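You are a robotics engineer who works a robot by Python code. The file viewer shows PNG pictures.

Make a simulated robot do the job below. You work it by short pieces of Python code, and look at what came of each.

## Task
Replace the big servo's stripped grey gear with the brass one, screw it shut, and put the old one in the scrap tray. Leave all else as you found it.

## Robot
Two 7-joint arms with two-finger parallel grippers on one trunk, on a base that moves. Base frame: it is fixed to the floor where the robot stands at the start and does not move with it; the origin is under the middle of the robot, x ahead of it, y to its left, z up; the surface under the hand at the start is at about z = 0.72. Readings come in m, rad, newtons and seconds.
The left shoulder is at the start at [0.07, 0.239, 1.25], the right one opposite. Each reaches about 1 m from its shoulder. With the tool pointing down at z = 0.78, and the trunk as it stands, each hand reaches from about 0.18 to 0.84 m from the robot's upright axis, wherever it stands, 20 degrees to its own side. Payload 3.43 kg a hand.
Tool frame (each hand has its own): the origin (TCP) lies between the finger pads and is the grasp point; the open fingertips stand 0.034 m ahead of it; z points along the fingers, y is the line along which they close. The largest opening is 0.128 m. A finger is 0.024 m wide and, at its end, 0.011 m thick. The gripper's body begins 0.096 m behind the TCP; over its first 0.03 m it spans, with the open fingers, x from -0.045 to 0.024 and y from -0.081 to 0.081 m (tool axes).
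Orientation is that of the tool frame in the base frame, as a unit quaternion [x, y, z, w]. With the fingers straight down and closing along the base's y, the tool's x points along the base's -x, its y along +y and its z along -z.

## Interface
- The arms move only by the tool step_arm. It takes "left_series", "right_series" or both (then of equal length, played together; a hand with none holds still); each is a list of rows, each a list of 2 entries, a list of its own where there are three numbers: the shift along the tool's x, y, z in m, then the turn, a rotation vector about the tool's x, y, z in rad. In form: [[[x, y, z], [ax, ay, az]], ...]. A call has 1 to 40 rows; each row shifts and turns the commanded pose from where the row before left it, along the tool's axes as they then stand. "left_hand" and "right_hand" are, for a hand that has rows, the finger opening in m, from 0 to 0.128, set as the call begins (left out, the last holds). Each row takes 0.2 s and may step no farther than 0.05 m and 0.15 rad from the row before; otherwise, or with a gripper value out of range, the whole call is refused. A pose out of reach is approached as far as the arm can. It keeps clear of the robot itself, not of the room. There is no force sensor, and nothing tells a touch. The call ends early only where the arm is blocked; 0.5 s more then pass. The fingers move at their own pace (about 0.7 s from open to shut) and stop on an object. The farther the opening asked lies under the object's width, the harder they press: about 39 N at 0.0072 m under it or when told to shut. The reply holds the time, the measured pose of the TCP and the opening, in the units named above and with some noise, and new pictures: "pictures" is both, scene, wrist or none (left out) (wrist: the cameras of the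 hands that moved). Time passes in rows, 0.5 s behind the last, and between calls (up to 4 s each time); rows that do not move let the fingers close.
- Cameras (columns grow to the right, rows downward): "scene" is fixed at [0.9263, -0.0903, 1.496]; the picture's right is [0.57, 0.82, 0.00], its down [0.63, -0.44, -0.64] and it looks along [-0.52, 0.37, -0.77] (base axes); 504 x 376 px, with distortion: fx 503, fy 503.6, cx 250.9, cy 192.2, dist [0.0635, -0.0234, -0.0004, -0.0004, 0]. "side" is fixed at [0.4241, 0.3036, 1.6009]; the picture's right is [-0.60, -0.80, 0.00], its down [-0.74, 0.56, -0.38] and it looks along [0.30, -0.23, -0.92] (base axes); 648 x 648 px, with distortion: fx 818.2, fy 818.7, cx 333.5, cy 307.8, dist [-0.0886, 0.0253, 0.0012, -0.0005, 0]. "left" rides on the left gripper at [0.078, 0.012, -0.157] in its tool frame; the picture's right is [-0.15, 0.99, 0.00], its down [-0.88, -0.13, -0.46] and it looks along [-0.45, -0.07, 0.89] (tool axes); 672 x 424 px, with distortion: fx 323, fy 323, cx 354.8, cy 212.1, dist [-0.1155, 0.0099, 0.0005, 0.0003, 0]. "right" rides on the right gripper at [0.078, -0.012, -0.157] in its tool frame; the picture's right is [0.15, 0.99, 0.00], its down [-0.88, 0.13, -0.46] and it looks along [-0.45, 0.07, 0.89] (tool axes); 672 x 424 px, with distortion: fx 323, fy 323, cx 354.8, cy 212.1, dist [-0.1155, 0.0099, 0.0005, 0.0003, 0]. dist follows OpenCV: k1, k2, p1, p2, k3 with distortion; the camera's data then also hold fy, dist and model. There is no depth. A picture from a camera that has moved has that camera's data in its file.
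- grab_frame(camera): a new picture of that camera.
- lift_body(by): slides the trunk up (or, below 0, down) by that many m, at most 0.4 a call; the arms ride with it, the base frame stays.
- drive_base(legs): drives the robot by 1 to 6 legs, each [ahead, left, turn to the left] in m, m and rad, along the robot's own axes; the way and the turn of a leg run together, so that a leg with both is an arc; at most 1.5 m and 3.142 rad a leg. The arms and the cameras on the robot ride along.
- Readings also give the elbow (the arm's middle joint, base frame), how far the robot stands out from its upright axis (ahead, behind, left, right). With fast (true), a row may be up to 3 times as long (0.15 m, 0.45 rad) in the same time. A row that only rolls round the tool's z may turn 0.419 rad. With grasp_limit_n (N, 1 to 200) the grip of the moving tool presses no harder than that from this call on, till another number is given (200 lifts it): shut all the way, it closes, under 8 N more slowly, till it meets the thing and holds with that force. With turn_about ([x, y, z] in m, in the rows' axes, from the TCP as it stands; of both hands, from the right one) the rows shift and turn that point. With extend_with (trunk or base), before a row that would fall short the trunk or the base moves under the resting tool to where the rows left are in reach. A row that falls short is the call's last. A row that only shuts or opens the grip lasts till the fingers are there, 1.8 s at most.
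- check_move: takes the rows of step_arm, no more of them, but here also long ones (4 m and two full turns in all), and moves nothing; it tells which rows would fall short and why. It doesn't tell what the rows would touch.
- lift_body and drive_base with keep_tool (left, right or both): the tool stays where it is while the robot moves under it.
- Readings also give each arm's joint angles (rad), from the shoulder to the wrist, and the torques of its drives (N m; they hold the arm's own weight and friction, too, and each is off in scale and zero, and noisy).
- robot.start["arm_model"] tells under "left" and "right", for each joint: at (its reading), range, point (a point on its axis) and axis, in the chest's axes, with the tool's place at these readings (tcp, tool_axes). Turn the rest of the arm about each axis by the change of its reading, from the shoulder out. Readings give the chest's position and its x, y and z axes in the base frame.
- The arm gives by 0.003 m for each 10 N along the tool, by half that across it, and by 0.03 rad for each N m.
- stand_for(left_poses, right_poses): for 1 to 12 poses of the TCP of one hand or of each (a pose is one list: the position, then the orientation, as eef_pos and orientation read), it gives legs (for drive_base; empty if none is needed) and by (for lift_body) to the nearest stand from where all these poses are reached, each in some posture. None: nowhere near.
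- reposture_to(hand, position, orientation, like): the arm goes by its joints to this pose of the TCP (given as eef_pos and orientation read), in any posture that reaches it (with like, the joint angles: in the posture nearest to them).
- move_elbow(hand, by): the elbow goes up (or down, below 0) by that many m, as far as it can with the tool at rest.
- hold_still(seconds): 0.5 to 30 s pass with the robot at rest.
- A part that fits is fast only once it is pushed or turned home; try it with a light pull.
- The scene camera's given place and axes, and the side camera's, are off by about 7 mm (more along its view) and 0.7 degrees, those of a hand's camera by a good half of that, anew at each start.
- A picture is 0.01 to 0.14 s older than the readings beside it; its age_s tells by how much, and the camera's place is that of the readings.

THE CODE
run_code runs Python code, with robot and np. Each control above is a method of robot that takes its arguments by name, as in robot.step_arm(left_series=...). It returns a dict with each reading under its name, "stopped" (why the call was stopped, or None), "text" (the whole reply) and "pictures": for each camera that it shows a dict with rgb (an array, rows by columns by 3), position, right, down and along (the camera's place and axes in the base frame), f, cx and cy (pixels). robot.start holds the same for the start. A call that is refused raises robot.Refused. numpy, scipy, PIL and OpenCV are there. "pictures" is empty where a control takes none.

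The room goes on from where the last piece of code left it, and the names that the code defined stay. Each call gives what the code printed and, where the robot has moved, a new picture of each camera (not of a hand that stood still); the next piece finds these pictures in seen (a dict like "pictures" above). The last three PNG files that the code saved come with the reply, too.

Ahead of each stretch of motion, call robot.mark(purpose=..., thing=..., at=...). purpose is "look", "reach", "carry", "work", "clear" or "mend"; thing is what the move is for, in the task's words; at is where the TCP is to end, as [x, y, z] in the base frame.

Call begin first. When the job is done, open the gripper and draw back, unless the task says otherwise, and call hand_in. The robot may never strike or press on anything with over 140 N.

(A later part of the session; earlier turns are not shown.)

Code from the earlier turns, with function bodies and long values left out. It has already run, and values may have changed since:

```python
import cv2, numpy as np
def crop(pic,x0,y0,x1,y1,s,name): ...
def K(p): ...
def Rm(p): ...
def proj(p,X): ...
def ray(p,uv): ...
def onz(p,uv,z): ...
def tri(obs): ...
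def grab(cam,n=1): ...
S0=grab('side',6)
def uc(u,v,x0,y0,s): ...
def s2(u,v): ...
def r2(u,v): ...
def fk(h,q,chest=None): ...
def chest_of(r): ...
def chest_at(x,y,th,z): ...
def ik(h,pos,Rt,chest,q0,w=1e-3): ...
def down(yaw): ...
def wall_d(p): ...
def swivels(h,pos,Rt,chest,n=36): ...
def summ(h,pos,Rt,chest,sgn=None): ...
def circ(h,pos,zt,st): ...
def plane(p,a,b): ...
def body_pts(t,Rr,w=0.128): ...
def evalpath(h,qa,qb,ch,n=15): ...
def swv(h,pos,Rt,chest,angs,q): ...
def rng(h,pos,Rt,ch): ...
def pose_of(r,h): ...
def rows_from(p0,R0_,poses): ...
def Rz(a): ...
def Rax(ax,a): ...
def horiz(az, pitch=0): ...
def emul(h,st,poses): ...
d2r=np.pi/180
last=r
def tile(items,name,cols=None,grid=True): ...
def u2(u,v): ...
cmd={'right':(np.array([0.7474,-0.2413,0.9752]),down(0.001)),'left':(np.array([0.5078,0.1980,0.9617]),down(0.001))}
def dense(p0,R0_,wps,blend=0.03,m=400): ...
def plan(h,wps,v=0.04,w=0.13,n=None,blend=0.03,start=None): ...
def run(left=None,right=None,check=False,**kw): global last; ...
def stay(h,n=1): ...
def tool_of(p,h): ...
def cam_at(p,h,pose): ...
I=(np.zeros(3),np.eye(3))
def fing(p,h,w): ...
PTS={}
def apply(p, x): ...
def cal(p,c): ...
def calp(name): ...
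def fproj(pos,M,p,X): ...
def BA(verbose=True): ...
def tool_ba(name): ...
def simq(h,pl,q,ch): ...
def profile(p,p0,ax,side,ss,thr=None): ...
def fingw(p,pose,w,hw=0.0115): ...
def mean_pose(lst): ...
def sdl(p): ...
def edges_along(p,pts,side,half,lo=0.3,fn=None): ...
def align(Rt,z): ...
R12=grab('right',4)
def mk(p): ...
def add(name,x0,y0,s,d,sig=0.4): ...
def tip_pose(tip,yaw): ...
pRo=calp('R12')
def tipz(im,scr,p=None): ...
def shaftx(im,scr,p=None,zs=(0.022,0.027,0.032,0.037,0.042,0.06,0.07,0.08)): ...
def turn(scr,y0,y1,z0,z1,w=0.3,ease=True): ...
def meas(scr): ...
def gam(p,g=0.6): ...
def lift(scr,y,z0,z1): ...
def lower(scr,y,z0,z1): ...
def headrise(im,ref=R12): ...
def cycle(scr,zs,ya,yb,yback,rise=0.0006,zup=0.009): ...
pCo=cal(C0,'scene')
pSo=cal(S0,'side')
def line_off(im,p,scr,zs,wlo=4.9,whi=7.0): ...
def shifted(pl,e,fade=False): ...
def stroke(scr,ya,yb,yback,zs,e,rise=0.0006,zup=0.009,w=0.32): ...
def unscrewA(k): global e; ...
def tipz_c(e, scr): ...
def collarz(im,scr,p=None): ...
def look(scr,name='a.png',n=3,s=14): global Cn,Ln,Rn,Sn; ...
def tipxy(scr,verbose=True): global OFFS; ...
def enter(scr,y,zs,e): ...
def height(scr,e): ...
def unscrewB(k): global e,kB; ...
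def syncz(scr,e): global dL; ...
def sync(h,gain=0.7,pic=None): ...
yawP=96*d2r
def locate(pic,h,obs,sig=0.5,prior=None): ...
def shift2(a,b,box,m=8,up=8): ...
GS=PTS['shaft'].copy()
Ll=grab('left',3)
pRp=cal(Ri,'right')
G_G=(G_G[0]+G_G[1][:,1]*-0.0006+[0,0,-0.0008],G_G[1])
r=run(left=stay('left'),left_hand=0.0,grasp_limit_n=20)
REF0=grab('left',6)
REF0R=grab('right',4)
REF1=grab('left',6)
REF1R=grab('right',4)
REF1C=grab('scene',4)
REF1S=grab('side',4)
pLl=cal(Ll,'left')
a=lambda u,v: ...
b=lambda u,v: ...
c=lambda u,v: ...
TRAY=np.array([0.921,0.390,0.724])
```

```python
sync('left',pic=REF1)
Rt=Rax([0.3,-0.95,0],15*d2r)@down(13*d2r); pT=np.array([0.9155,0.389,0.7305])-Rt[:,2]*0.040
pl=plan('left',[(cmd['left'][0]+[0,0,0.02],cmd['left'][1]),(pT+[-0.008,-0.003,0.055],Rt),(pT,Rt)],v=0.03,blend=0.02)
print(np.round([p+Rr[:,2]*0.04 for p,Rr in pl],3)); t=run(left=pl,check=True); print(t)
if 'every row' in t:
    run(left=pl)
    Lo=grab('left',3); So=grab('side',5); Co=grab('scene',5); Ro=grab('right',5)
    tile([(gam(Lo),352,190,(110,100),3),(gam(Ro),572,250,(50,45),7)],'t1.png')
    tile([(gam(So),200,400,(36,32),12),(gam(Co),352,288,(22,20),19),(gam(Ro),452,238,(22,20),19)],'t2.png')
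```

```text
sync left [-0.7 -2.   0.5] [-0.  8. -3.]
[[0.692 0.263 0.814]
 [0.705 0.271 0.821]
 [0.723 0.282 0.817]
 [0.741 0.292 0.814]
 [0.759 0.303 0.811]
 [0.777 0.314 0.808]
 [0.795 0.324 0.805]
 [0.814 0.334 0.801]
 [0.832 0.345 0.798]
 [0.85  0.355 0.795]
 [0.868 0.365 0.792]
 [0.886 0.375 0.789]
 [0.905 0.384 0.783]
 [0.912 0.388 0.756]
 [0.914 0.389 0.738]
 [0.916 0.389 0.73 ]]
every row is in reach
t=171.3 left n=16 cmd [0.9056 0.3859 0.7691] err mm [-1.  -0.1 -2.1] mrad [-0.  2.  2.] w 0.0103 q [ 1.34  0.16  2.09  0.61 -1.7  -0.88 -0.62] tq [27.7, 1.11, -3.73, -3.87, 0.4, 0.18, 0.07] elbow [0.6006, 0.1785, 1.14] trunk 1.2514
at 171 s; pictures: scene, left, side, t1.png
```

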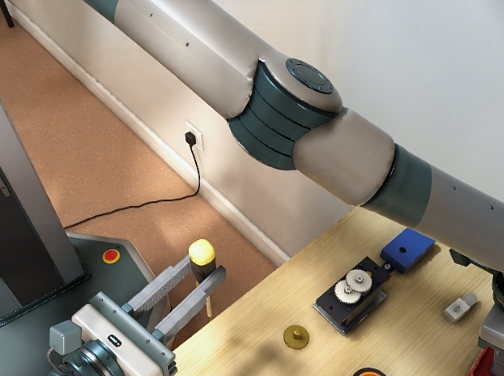

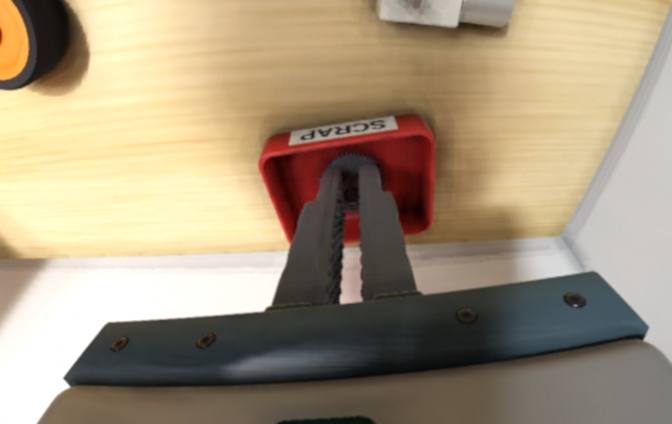

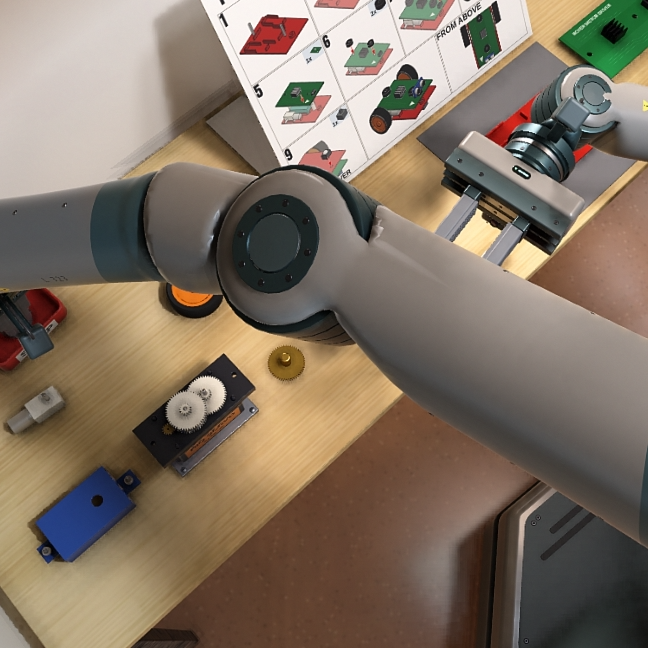

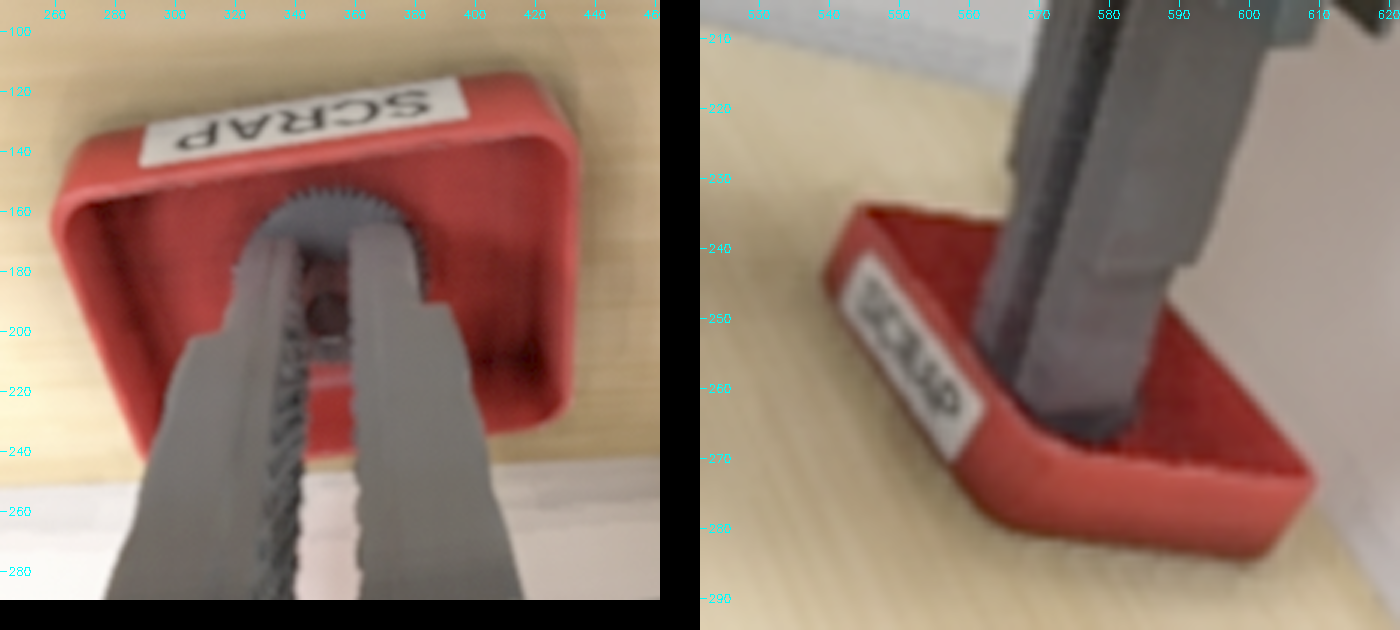

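View /workdir/runs/start0/t2.png

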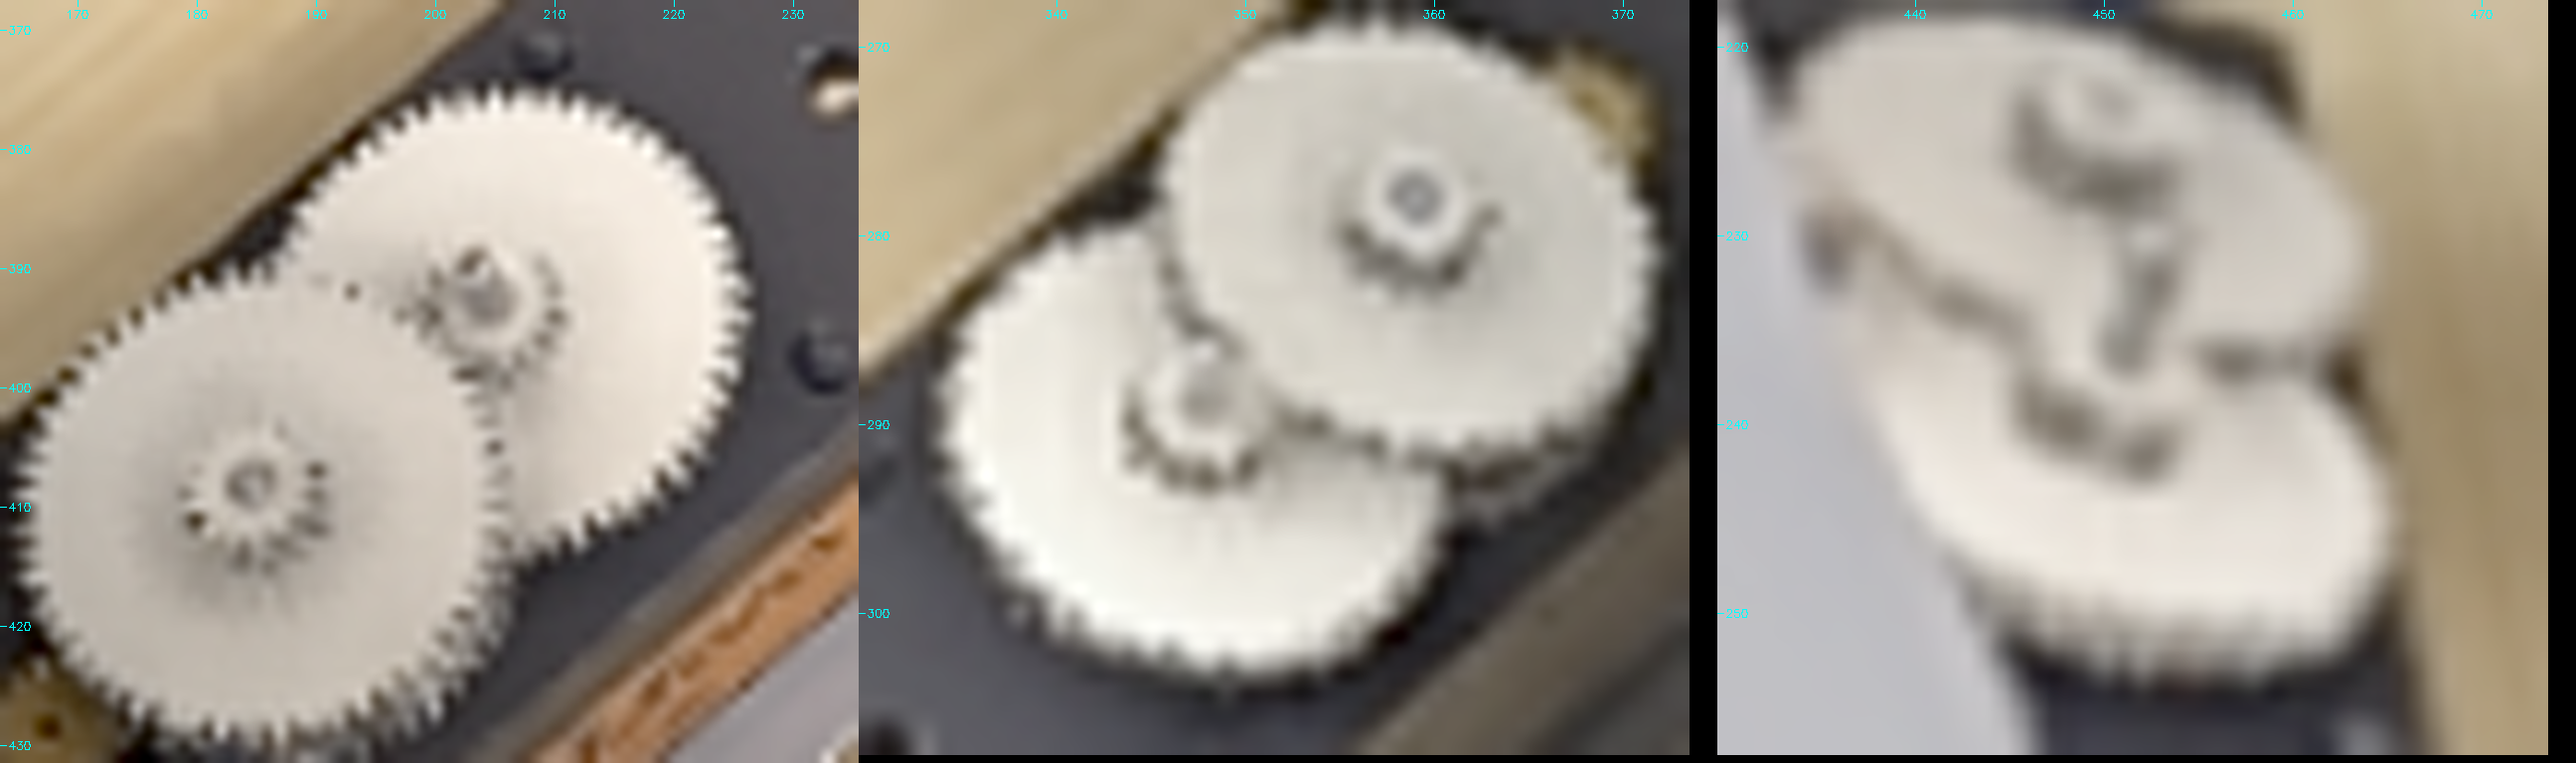

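```python
robot.mark(purpose='clear',thing='grey gear',at=(pT+[-0.012,-0.004,0.05]).tolist())
run(left=stay('left'),left_hand=0.028)
Lp=grab('left',2)
run(left=plan('left',[(pT+[-0.012,-0.004,0.05],Rt)],v=0.025))
Lq=grab('left',3)
tile([(gam(Lp),352,190,(110,100),3),(gam(Lq),352,170,(110,100),3)],'t3.png')
```

```text
t=172.8 left n=1 cmd [0.9056 0.3859 0.7691] err mm [-1.5  0.  -0. ] mrad [-1.  2.  6.] w 0.0282 q [ 1.35  0.16  2.1   0.62 -1.7  -0.88 -0.63] tq [29.45, 1.79, -4.05, -3.05, 0.32, 0.18, 0.12] elbow [0.6026, 0.1772, 1.1409] trunk 1.2513
t=174.2 left n=5 cmd [0.8936 0.3819 0.8191] err mm [-0.4  0.4 -0.8] mrad [-0.  0.  4.] w 0.0282 q [ 1.49  0.08  2.14  0.88 -1.7  -0.88 -0.79] tq [29.82, 0.09, -6.24, -3.07, 0.23, 0.03, -0.01] elbow [0.6194, 0.1427, 1.2005] trunk 1.2483
at 174 s; pictures: scene, left, side, t3.png
```

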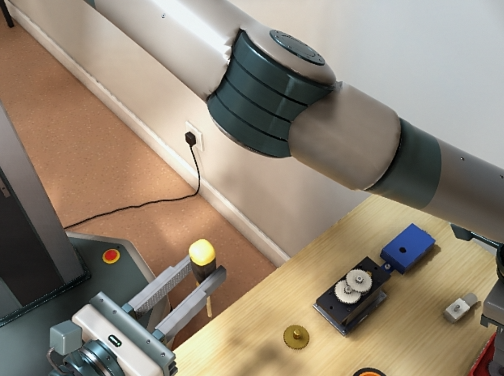

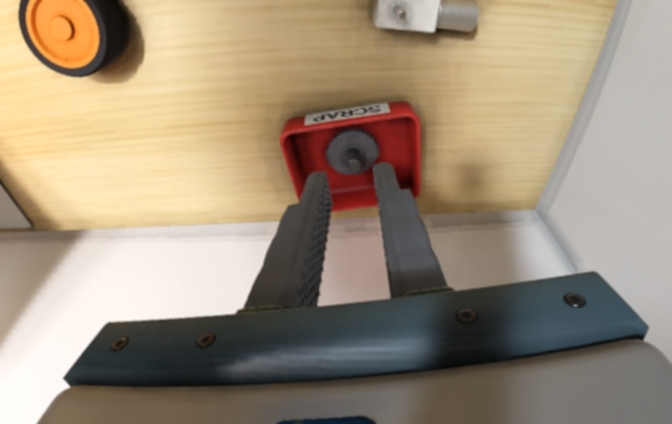

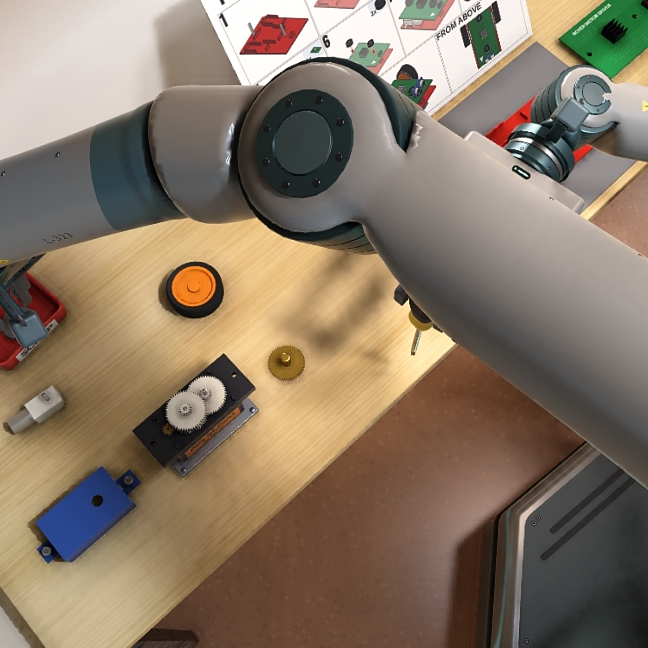

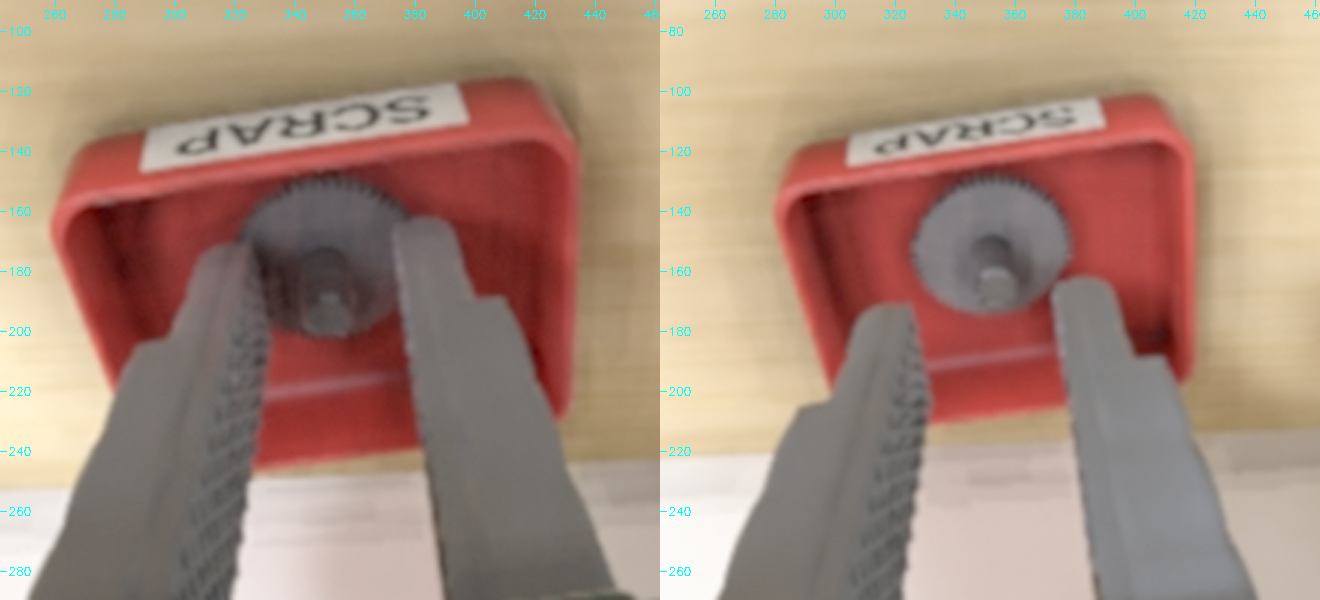

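```python
sync('left',pic=Lq)
BT=PTS['brasstop'].copy(); print(BT,'pin top',tri([(pSo,(203.6,389.2)),(pCo,(348.1,285.8)),(pRp,(452.2,230.2))]))
hov=(np.array([BT[0],BT[1],0.789]),down(yawP))
pl=plan('left',[(np.array([0.78,0.26,0.862]),Rax([0.3,-0.95,0],7*d2r)@down(56*d2r)),(np.array([BT[0]+0.003,BT[1]+0.002,0.835]),down(yawP)),hov],v=0.035,blend=0.03)
print(np.round([p+Rr[:,2]*0.034 for p,Rr in pl],3))
t=run(left=pl+plan('left',[(hov[0]-[0,0,0.029],hov[1])],start=hov),check=True); print(t)
if 'every row' in t:
    robot.mark(purpose='reach',thing='brass gear',at=[BT[0],BT[1],0.7607])
    run(left=pl)
    Lr=grab('left',5); Sr=grab('side',3)
    cL=cal(cam_at(Lr,'left',I),'left')
    tile([(gam(Lr,0.9),352,170,(55,65),8,[proj(cL,[0,0,0.789-BT[2]])[0],proj(cL,[0,0,0.789-0.7245])[0]])],'b1.png')
```

```text
sync left [-0.3  0.2 -0.4] [0. 0. 3.]
[0.6869 0.1671 0.7417] pin top (array([0.6917, 0.263 , 0.7952]), [0.0010098078537889312, 0.0005873420127629188, 0.0006584204264022214])
[[0.894 0.377 0.789]
 [0.879 0.361 0.794]
 [0.86  0.341 0.801]
 [0.841 0.322 0.808]
 [0.822 0.302 0.814]
 [0.803 0.282 0.821]
 [0.785 0.263 0.826]
 [0.768 0.246 0.824]
 [0.752 0.23  0.819]
 [0.736 0.214 0.814]
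 [0.719 0.198 0.81 ]
 [0.703 0.182 0.805]
 [0.69  0.169 0.784]
 [0.687 0.167 0.763]
 [0.687 0.167 0.755]]
every row is in reach
t=178.2 left n=15 cmd [0.6869 0.1671 0.789 ] err mm [-0.3 -0.2 -0.4] mrad [-1.  1. -3.] w 0.0282 q [ 1.66 -0.4   2.35  1.77 -1.49 -0.82  0.3 ] tq [25.23, -0.16, -6.57, -1.08, 0.06, -0.22, -0.03] elbow [0.6028, -0.0631, 1.2574] trunk 1.2461
at 178 s; pictures: scene, left, side, b1.png
```

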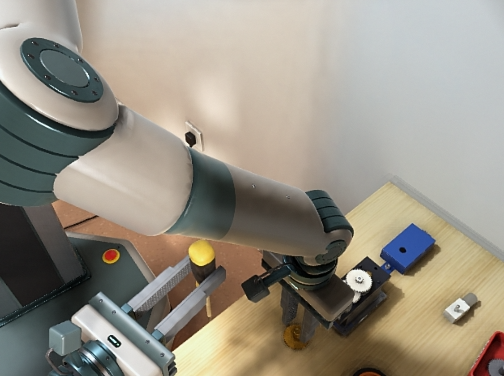

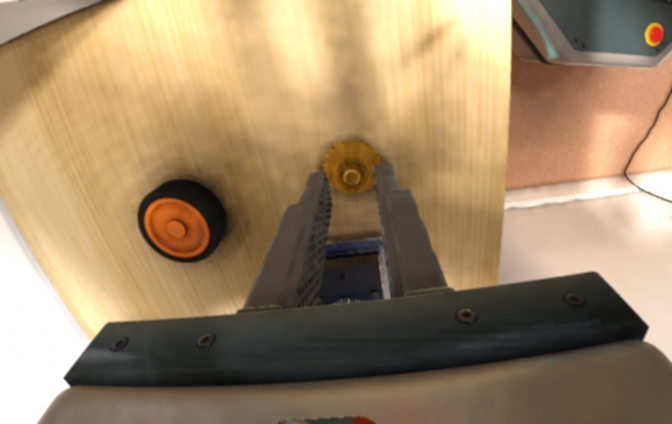

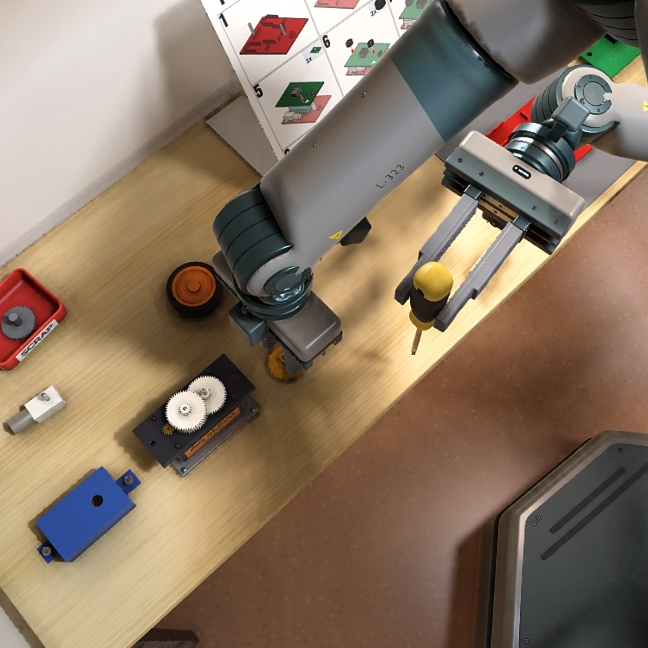

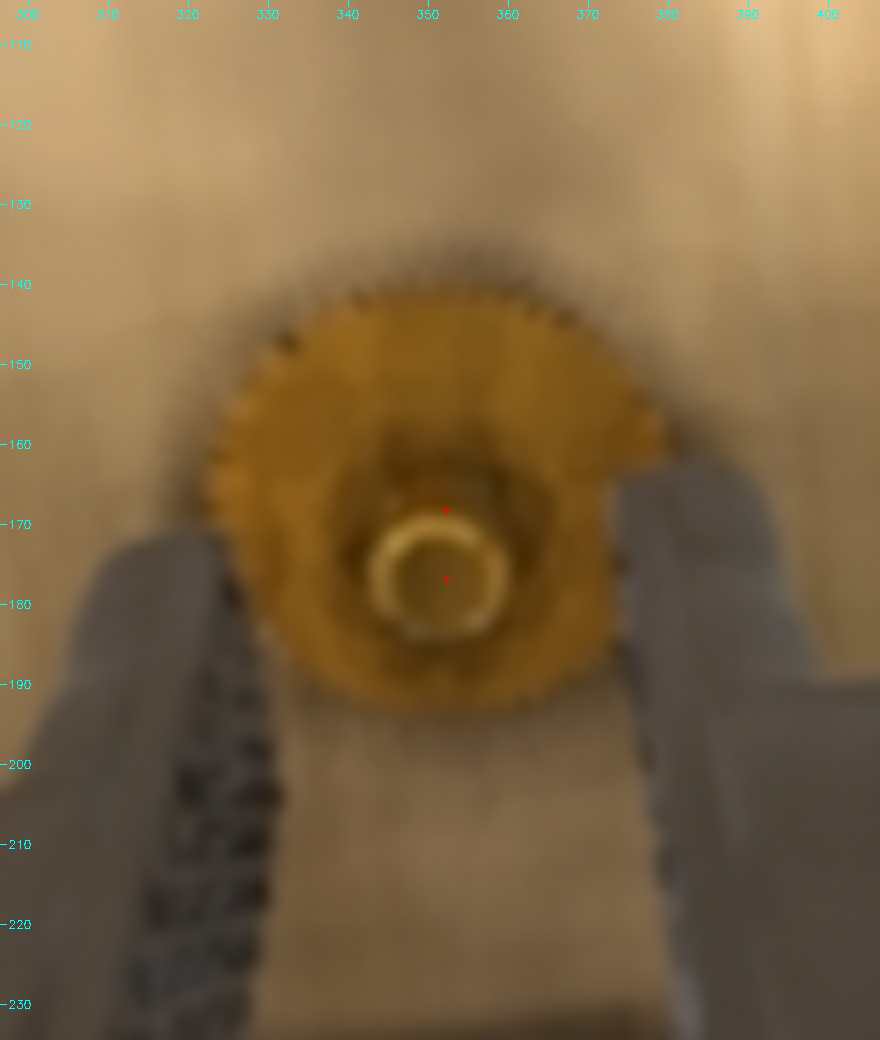

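```python
G_B=(np.array([BT[0],BT[1],0.7607])+hov[1][:,1]*-0.0006,hov[1])
run(left=plan('left',[G_B],v=0.012),left_hand=0.02)
Ls=grab('left',4)
r=run(left=stay('left'),left_hand=0.0,grasp_limit_n=20)
Lt=grab('left',5)
assert 0.006<r['left_width']<0.014
robot.mark(purpose='carry',thing='brass gear',at=[GS[0],GS[1],0.8257])
run(left=plan('left',[(G_B[0]+[0,0,0.02],G_B[1])],v=0.012))
Lu=grab('left',5)
tile([(gam(x,0.7),352,180,(40,45),6) for x in (Ls,Lt,Lu,REF1)],'b2.png')
```

```text
t=179.9 left n=5 cmd [0.6875 0.1672 0.7607] err mm [1.3 0.2 0.9] mrad [-1.  1. -3.] w 0.0201 q [ 1.6  -0.37  2.38  1.71 -1.47 -0.78  0.3 ] tq [26.38, -0.55, -6.5, -0.84, 0.3, -0.22, -0.1] elbow [0.6051, -0.0544, 1.2416] trunk 1.2507
t=180.6 left n=1 cmd [0.6875 0.1672 0.7607] err mm [1.3 1.3 1. ] mrad [ 4.  2. -3.] w 0.0099 q [ 1.6  -0.38  2.38  1.72 -1.46 -0.78  0.3 ] tq [25.86, -0.54, -6.66, -0.87, 0.2, -0.07, -0.05] elbow [0.6048, -0.0556, 1.2445] trunk 1.2507
t=181.8 left n=4 cmd [0.6875 0.1672 0.7807] err mm [ 0.7  0.9 -0.4] mrad [ 3.  0. -3.] w 0.0098 q [ 1.64 -0.39  2.37  1.75 -1.48 -0.8   0.3 ] tq [26.31, -0.52, -6.51, -1.13, 0.13, -0.28, 0.01] elbow [0.6031, -0.0638, 1.2534] trunk 1.2507
at 182 s; pictures: scene, left, side, b2.png
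```

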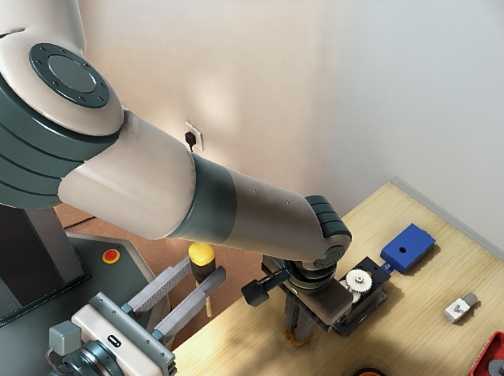

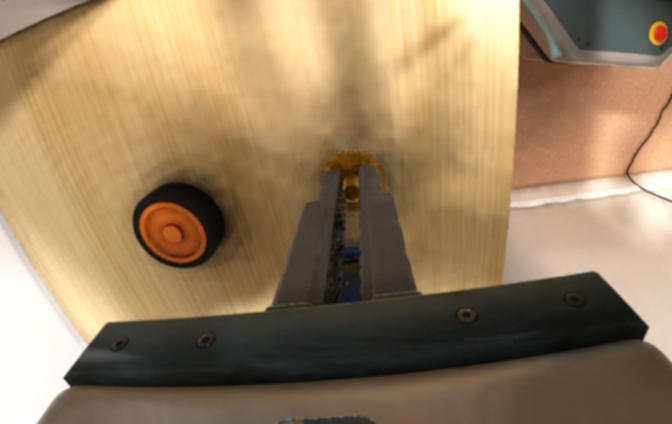

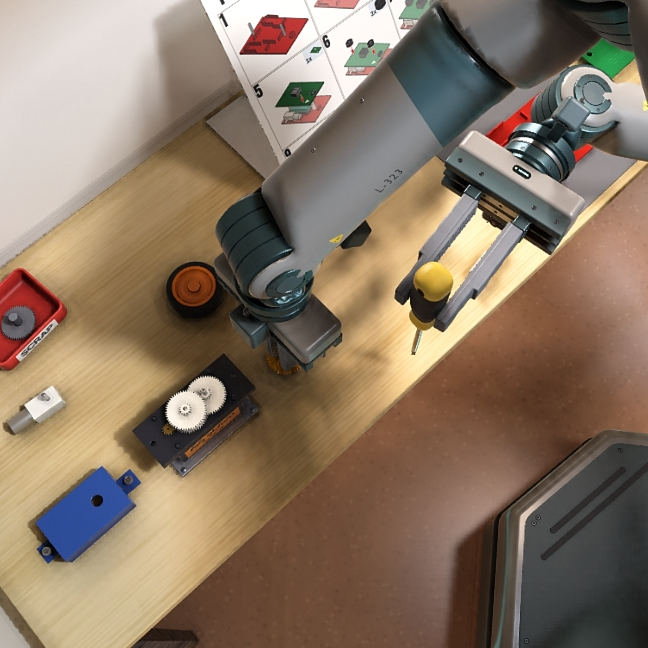

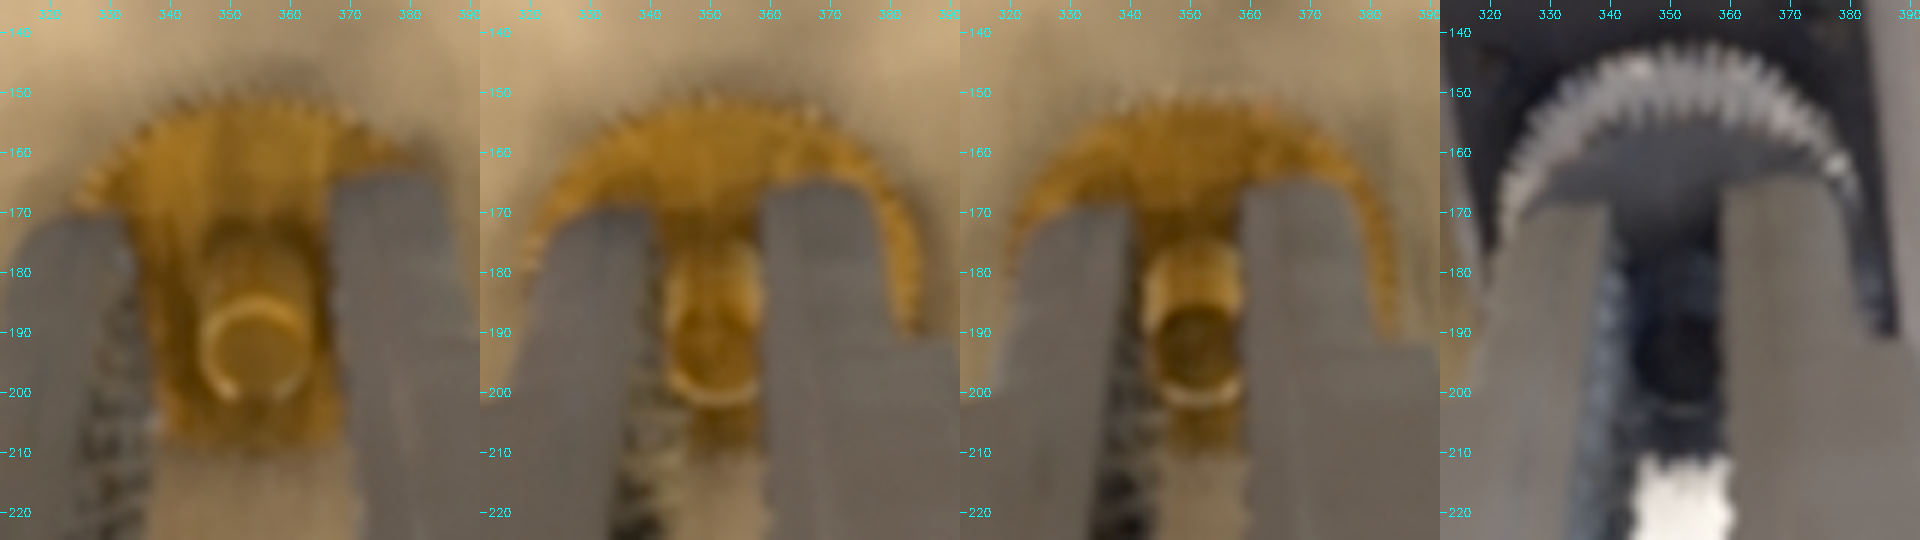

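```python
sync('left',pic=Lu)
hovG=(np.array([0.6920,0.2628,0.8432]),down(yawP))
pl=plan('left',[(np.array([0.689,0.185,0.85]),down(yawP)),(np.array([0.692,0.258,0.85]),down(yawP)),hovG],v=0.025,blend=0.02)
print(np.round([p+Rr[:,2]*0.04 for p,Rr in pl],3))
run(left=pl)
def lookG(ref=None):
    global Lv,Rv,Cv,Sv
    Lv=grab('left',6); Rv=grab('right',4); Cv=grab('scene',4); Sv=grab('side',4)
    l,r_,c,s=ref or (REF1,REF1R,REF1C,REF1S)
    print('L flange',shift2(l,Lv,(300,105,330,130)),shift2(l,Lv,(365,95,395,125)),shift2(l,Lv,(330,102,358,128)))
    print('L gear',shift2(Lu,Lv,(343,178,360,205),m=4))
    print('R fingers',shift2(r_,Rv,(445,175,490,205)),'R servo',shift2(r_,Rv,(456,255,476,285)))
    print('C fingers',shift2(c,Cv,(335,255,365,280)),'S hand',shift2(s,Sv,(195,365,250,398)))
    tile([(gam(l,0.7),352,160,(50,62),5),(gam(r_),455,232,(21,26),12),(gam(c),350,288,(21,26),12),(gam(Lv,0.7),352,160,(50,62),5),(gam(Rv),455,232,(21,26),12),(gam(Cv),350,288,(21,26),12)],'h.png',3)
lookG()
```

```text
sync left [0.4 0.8 0.4] [ 4. -1. -3.]
[[0.688 0.17  0.75 ]
 [0.688 0.175 0.769]
 [0.689 0.181 0.792]
 [0.689 0.196 0.809]
 [0.69  0.22  0.81 ]
 [0.691 0.244 0.81 ]
 [0.692 0.259 0.808]
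 [0.692 0.263 0.803]]
t=183.7 left n=8 cmd [0.692  0.2628 0.8432] err mm [ 2.8  1.8 -0.1] mrad [ 1.  1. -3.] w 0.0098 q [ 1.71 -0.24  2.25  1.73 -1.61 -0.91  0.24] tq [26.16, -0.31, -7.2, -1.99, 0.24, 0.01, -0.07] elbow [0.619, 0.0047, 1.2864] trunk 1.2482
L flange [ 2.375 -3.625  1.   ] [ 2.5  -3.25  0.99] [ 2.125 -3.875  0.99 ]
L gear [0.125 0.    0.84 ]
R fingers [ 0.875 -0.75   0.98 ] R servo [0.    0.125 0.99 ]
C fingers [ 1.75  -0.625  0.94 ] S hand [-1.75   0.875  0.97 ]
at 184 s; pictures: scene, left, side, h.png
```

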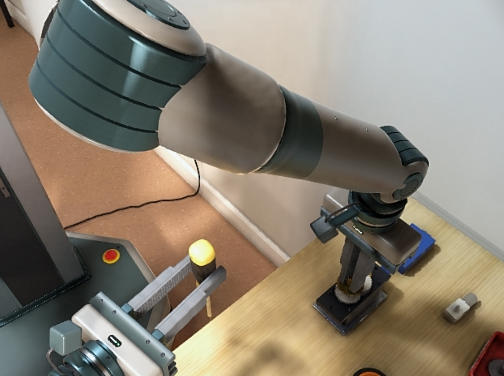

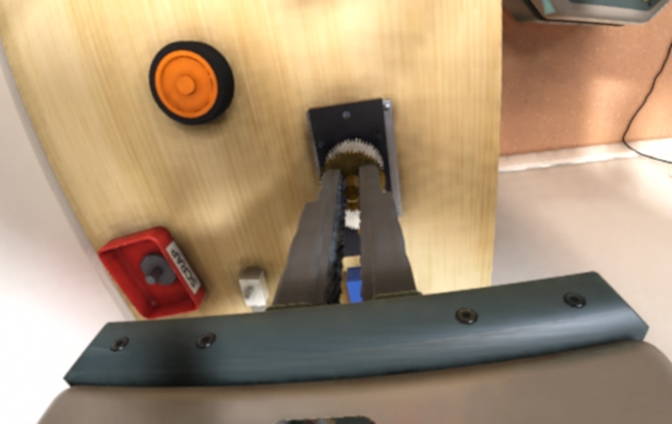

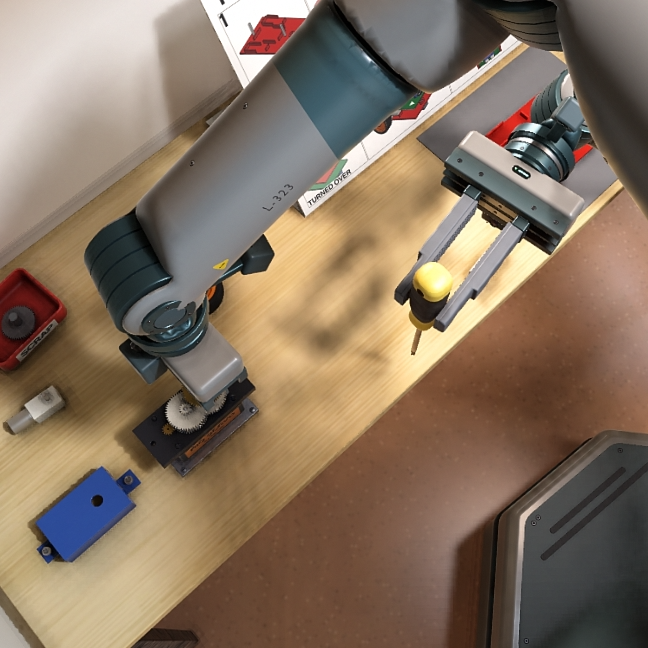

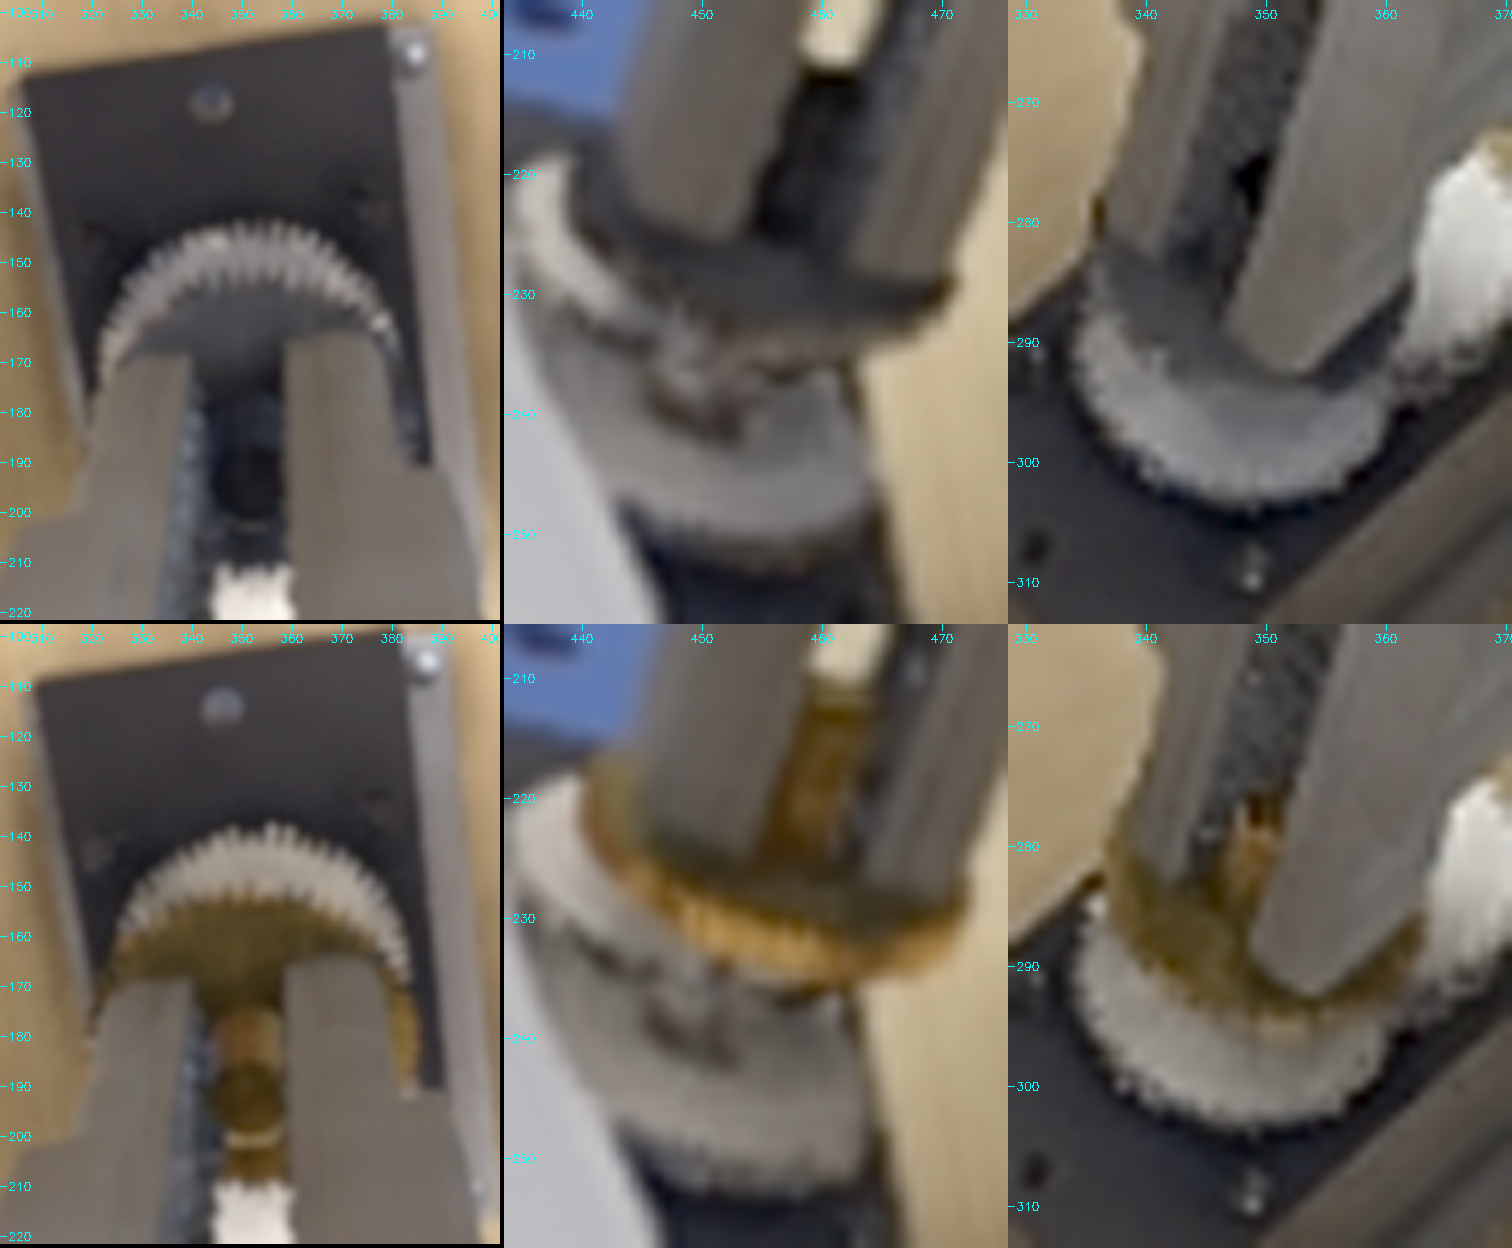

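```python
def track(ref,img,uv,guess,hf=9,m=5,up=8):
    """find in img the patch about uv of ref, near guess"""
    f=lambda p,c,k:cv2.resize(np.sqrt(cv2.getRectSubPix(p['rgb'],(2*k+1,2*k+1),(float(c[0]),float(c[1]))).astype(np.float32)),None,fx=up,fy=up,interpolation=cv2.INTER_CUBIC)
    res=cv2.matchTemplate(f(img,guess,hf+m),f(ref,uv,hf),cv2.TM_CCOEFF_NORMED); _,mx,_,l=cv2.minMaxLoc(res)
    return np.array(guess)+np.array(l)/up-m,mx
T0=(np.array([0.6920,0.2626,0.8262]),Rax([0,1,0],0.005)@down(yawP-0.001))
pT0=cal(cam_at(REF0,'left',T0),'left')
FE=[((303.5,115.5),0.7703),((381.8,103.0),0.7703),((344.3,119.8),0.7703),((387.5,110.5),0.7268)]
FE=[(uv,onz(pT0,uv,z)) for uv,z in FE]
def loc_ref(img,prior,ref=None,fe=None,hf=6):
    ref=ref or REF0; fe=fe or FE; p=cal(cam_at(img,'left',prior),'left'); ob=[]
    for uv,X in fe:
        q,mx=track(ref,img,uv,proj(p,X)[0],hf=hf,m=7)
        if mx>0.8: ob.append((X,q))
    print('  tracked',len(ob)); return locate(img,'left',ob,sig=0.3,prior=prior)
T1=loc_ref(REF1,(np.array([0.692,0.262,0.8432]),T0[1]))
Tv=loc_ref(Lv,mean_pose([tool_of(Lv,'left'),pose_of(last,'left')]))
gG=np.array([0,0,0.040]); gB=np.array([0.00065,0,0.0405])
AXIS=T0[0]+T0[1]@gG; print('axis',AXIS,'ref1',T1[0]+T1[1]@gG,'brass now',Tv[0]+Tv[1]@gB)
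AXIS[:2]=(AXIS[:2]*0.7+0.3*(T1[0]+T1[1]@gG)[:2])
cmd['left']=Tv; Rg_=Rax([0,1,0],0.002)@down(yawP)
def gpose(z,yaw=0): Rr=Rz(yaw)@Rg_; return (np.array([AXIS[0],AXIS[1],z])-Rr@gB,Rr)
run(left=[gpose(0.8005),gpose(0.7985),gpose(0.7980)])
lookG(); Tv=loc_ref(Lv,cmd['left']); print('brass now',Tv[0]+Tv[1]@gB-AXIS)
```

```text
tracked 4
  located [0.6911 0.2609 0.8431] vs cmd mm [-0.9 -1.9 -0.1] mrad [ 1.  6. -2.] rms px 0.4
  tracked 4
  located [0.6925 0.2632 0.8442] vs cmd mm [0.5 0.4 1. ] mrad [ 2.  1. -3.] rms px 0.26
axis [0.6918 0.2626 0.7862] ref1 [0.6909 0.2609 0.8031] brass now [0.6926 0.2627 0.8037]
t=184.7 left n=3 cmd [0.6915 0.2627 0.8385] err mm [-0.6  0.1 -2.1] mrad [ 1. -3.  6.] w 0.0098 q [ 1.7  -0.24  2.26  1.73 -1.6  -0.9   0.24] tq [25.35, -1.09, -7.45, -1.68, 0.21, -0.1, 0.06] elbow [0.6175, 0.003, 1.2832] trunk 1.2483
L flange [-1.25 -0.75  1.  ] [ 0.5 -0.5  1. ] [-0.625 -0.75   0.99 ]
L gear [0.   0.   0.85]
R fingers [-2.125  2.875  0.97 ] R servo [0.125 0.25  0.99 ]
C fingers [-0.5    1.375  0.96 ] S hand [1.625 3.625 0.95 ]
  tracked 4
  located [0.6907 0.2622 0.839 ] vs cmd mm [-0.8 -0.5  0.5] mrad [0. 0. 1.] rms px 0.25
brass now [-0.0009 -0.0005  0.0123]
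at 185 s; pictures: scene, left, side, h.png
```

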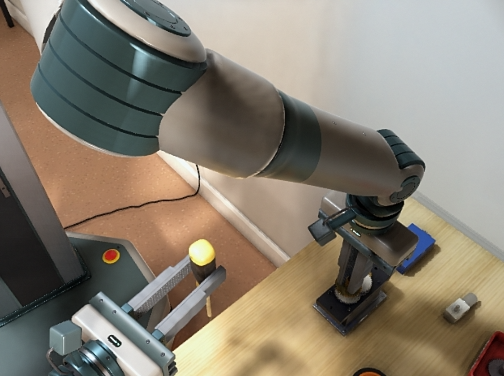

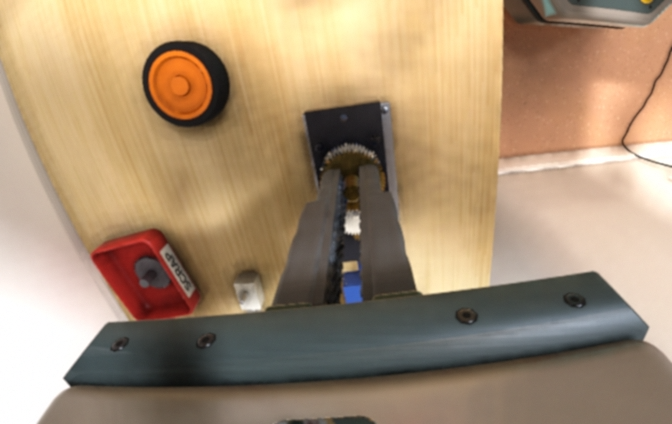

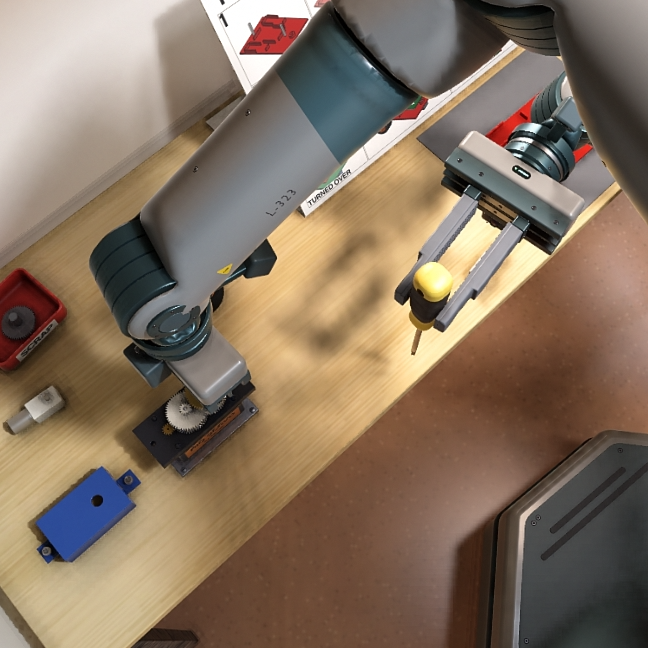

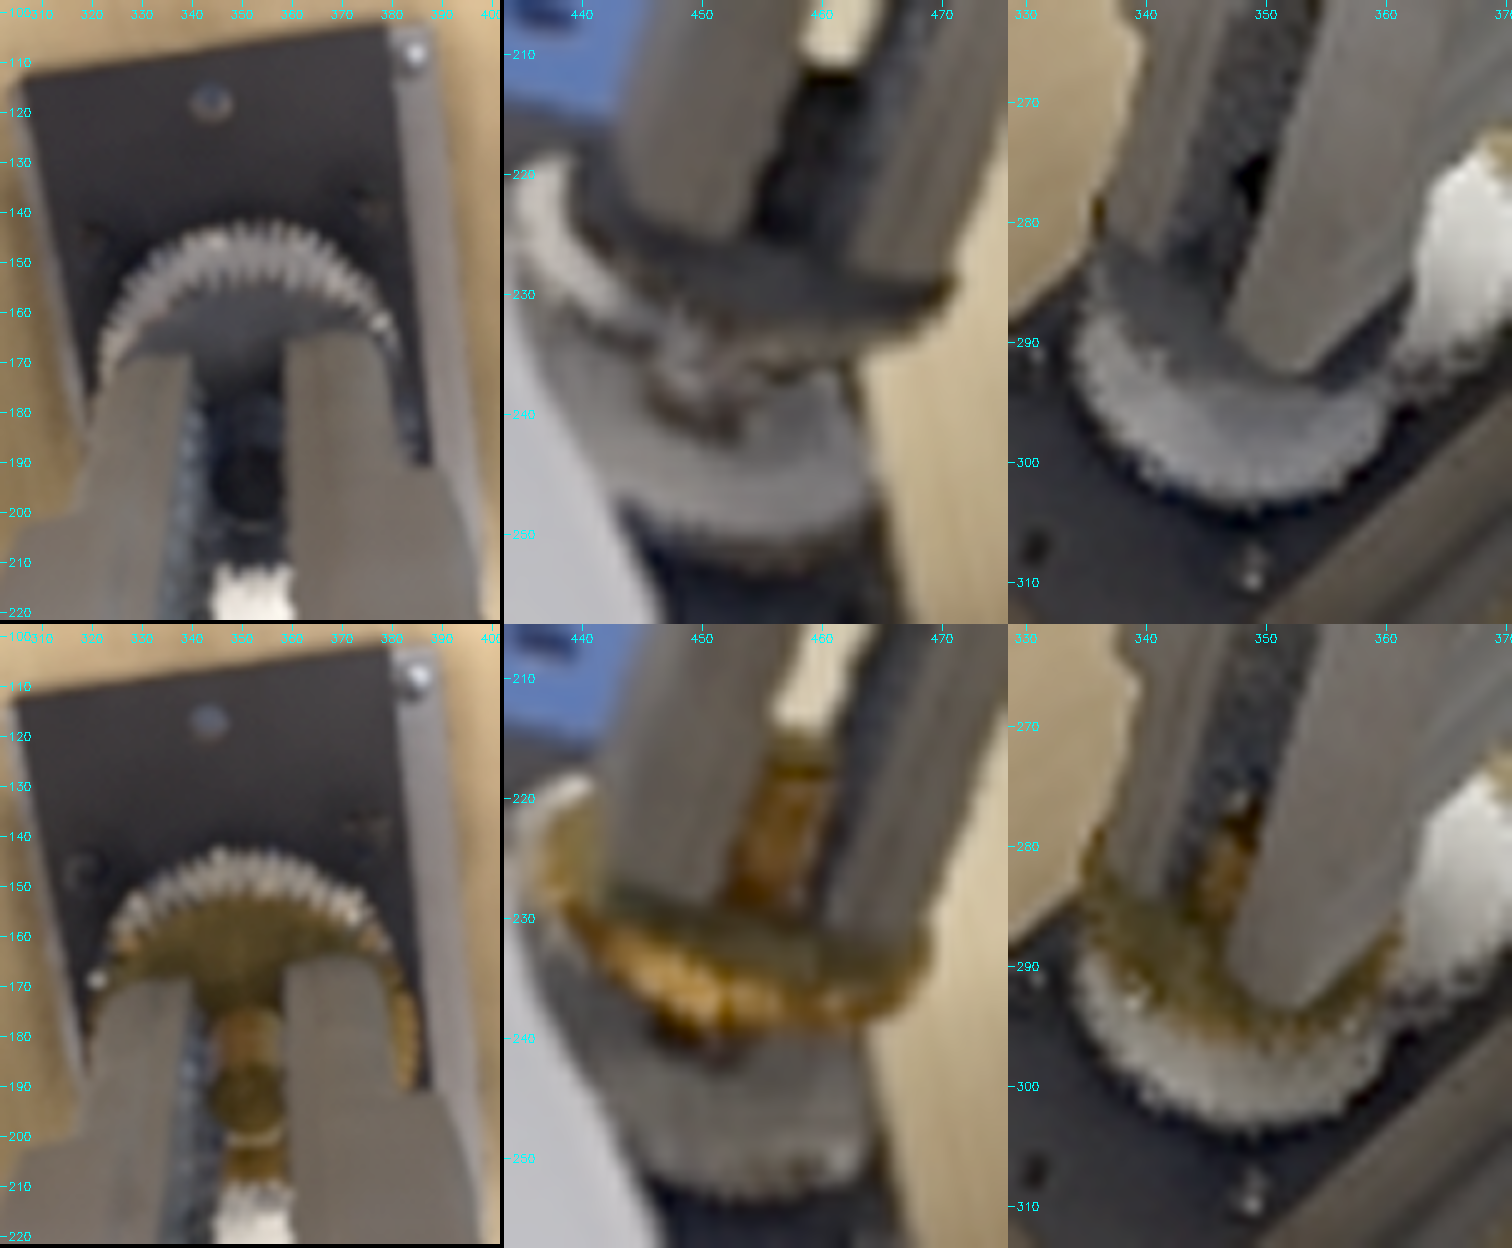

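```python
AXIS=T0[0]+T0[1]@gG+np.array([0.0001,0.0001,0])
def gerr():
    global Tv
    Tv=loc_ref(Lv,mean_pose([tool_of(Lv,'left'),pose_of(last,'left'),cmd['left']])); e=Tv[0]+Tv[1]@gB-AXIS; print('brass off axis / above seat mm',np.round(e*1000,2)); return e
cmd['left']=(Tv[0],cmd['left'][1])
run(left=[gpose(0.7975),gpose(0.7962)])
lookG(); e=gerr()
```

```text
t=185.5 left n=2 cmd [0.6919 0.2633 0.8367] err mm [-0.3  0.7  0.5] mrad [ 1. -1.  6.] w 0.0098 q [ 1.7  -0.24  2.26  1.72 -1.61 -0.91  0.25] tq [24.23, 0.15, -6.82, -1.63, 0.35, 0.19, -0.07] elbow [0.6183, 0.0042, 1.2814] trunk 1.2492
L flange [-0.125 -1.     1.   ] [ 2.125 -0.875  1.   ] [ 0.5   -1.125  0.99 ]
L gear [0.   0.   0.85]
R fingers [-1.125  2.875  0.97 ] R servo [0.125 0.125 0.99 ]
C fingers [0.125 1.75  0.96 ] S hand [0.5   3.125 0.97 ]
  tracked 4
  located [0.6915 0.2626 0.8371] vs cmd mm [-0.4 -0.8  0.4] mrad [ 1. -1.  3.] rms px 0.19
brass off axis / above seat mm [-0.37 -0.72 10.41]
at 186 s; pictures: scene, side, h.png
```

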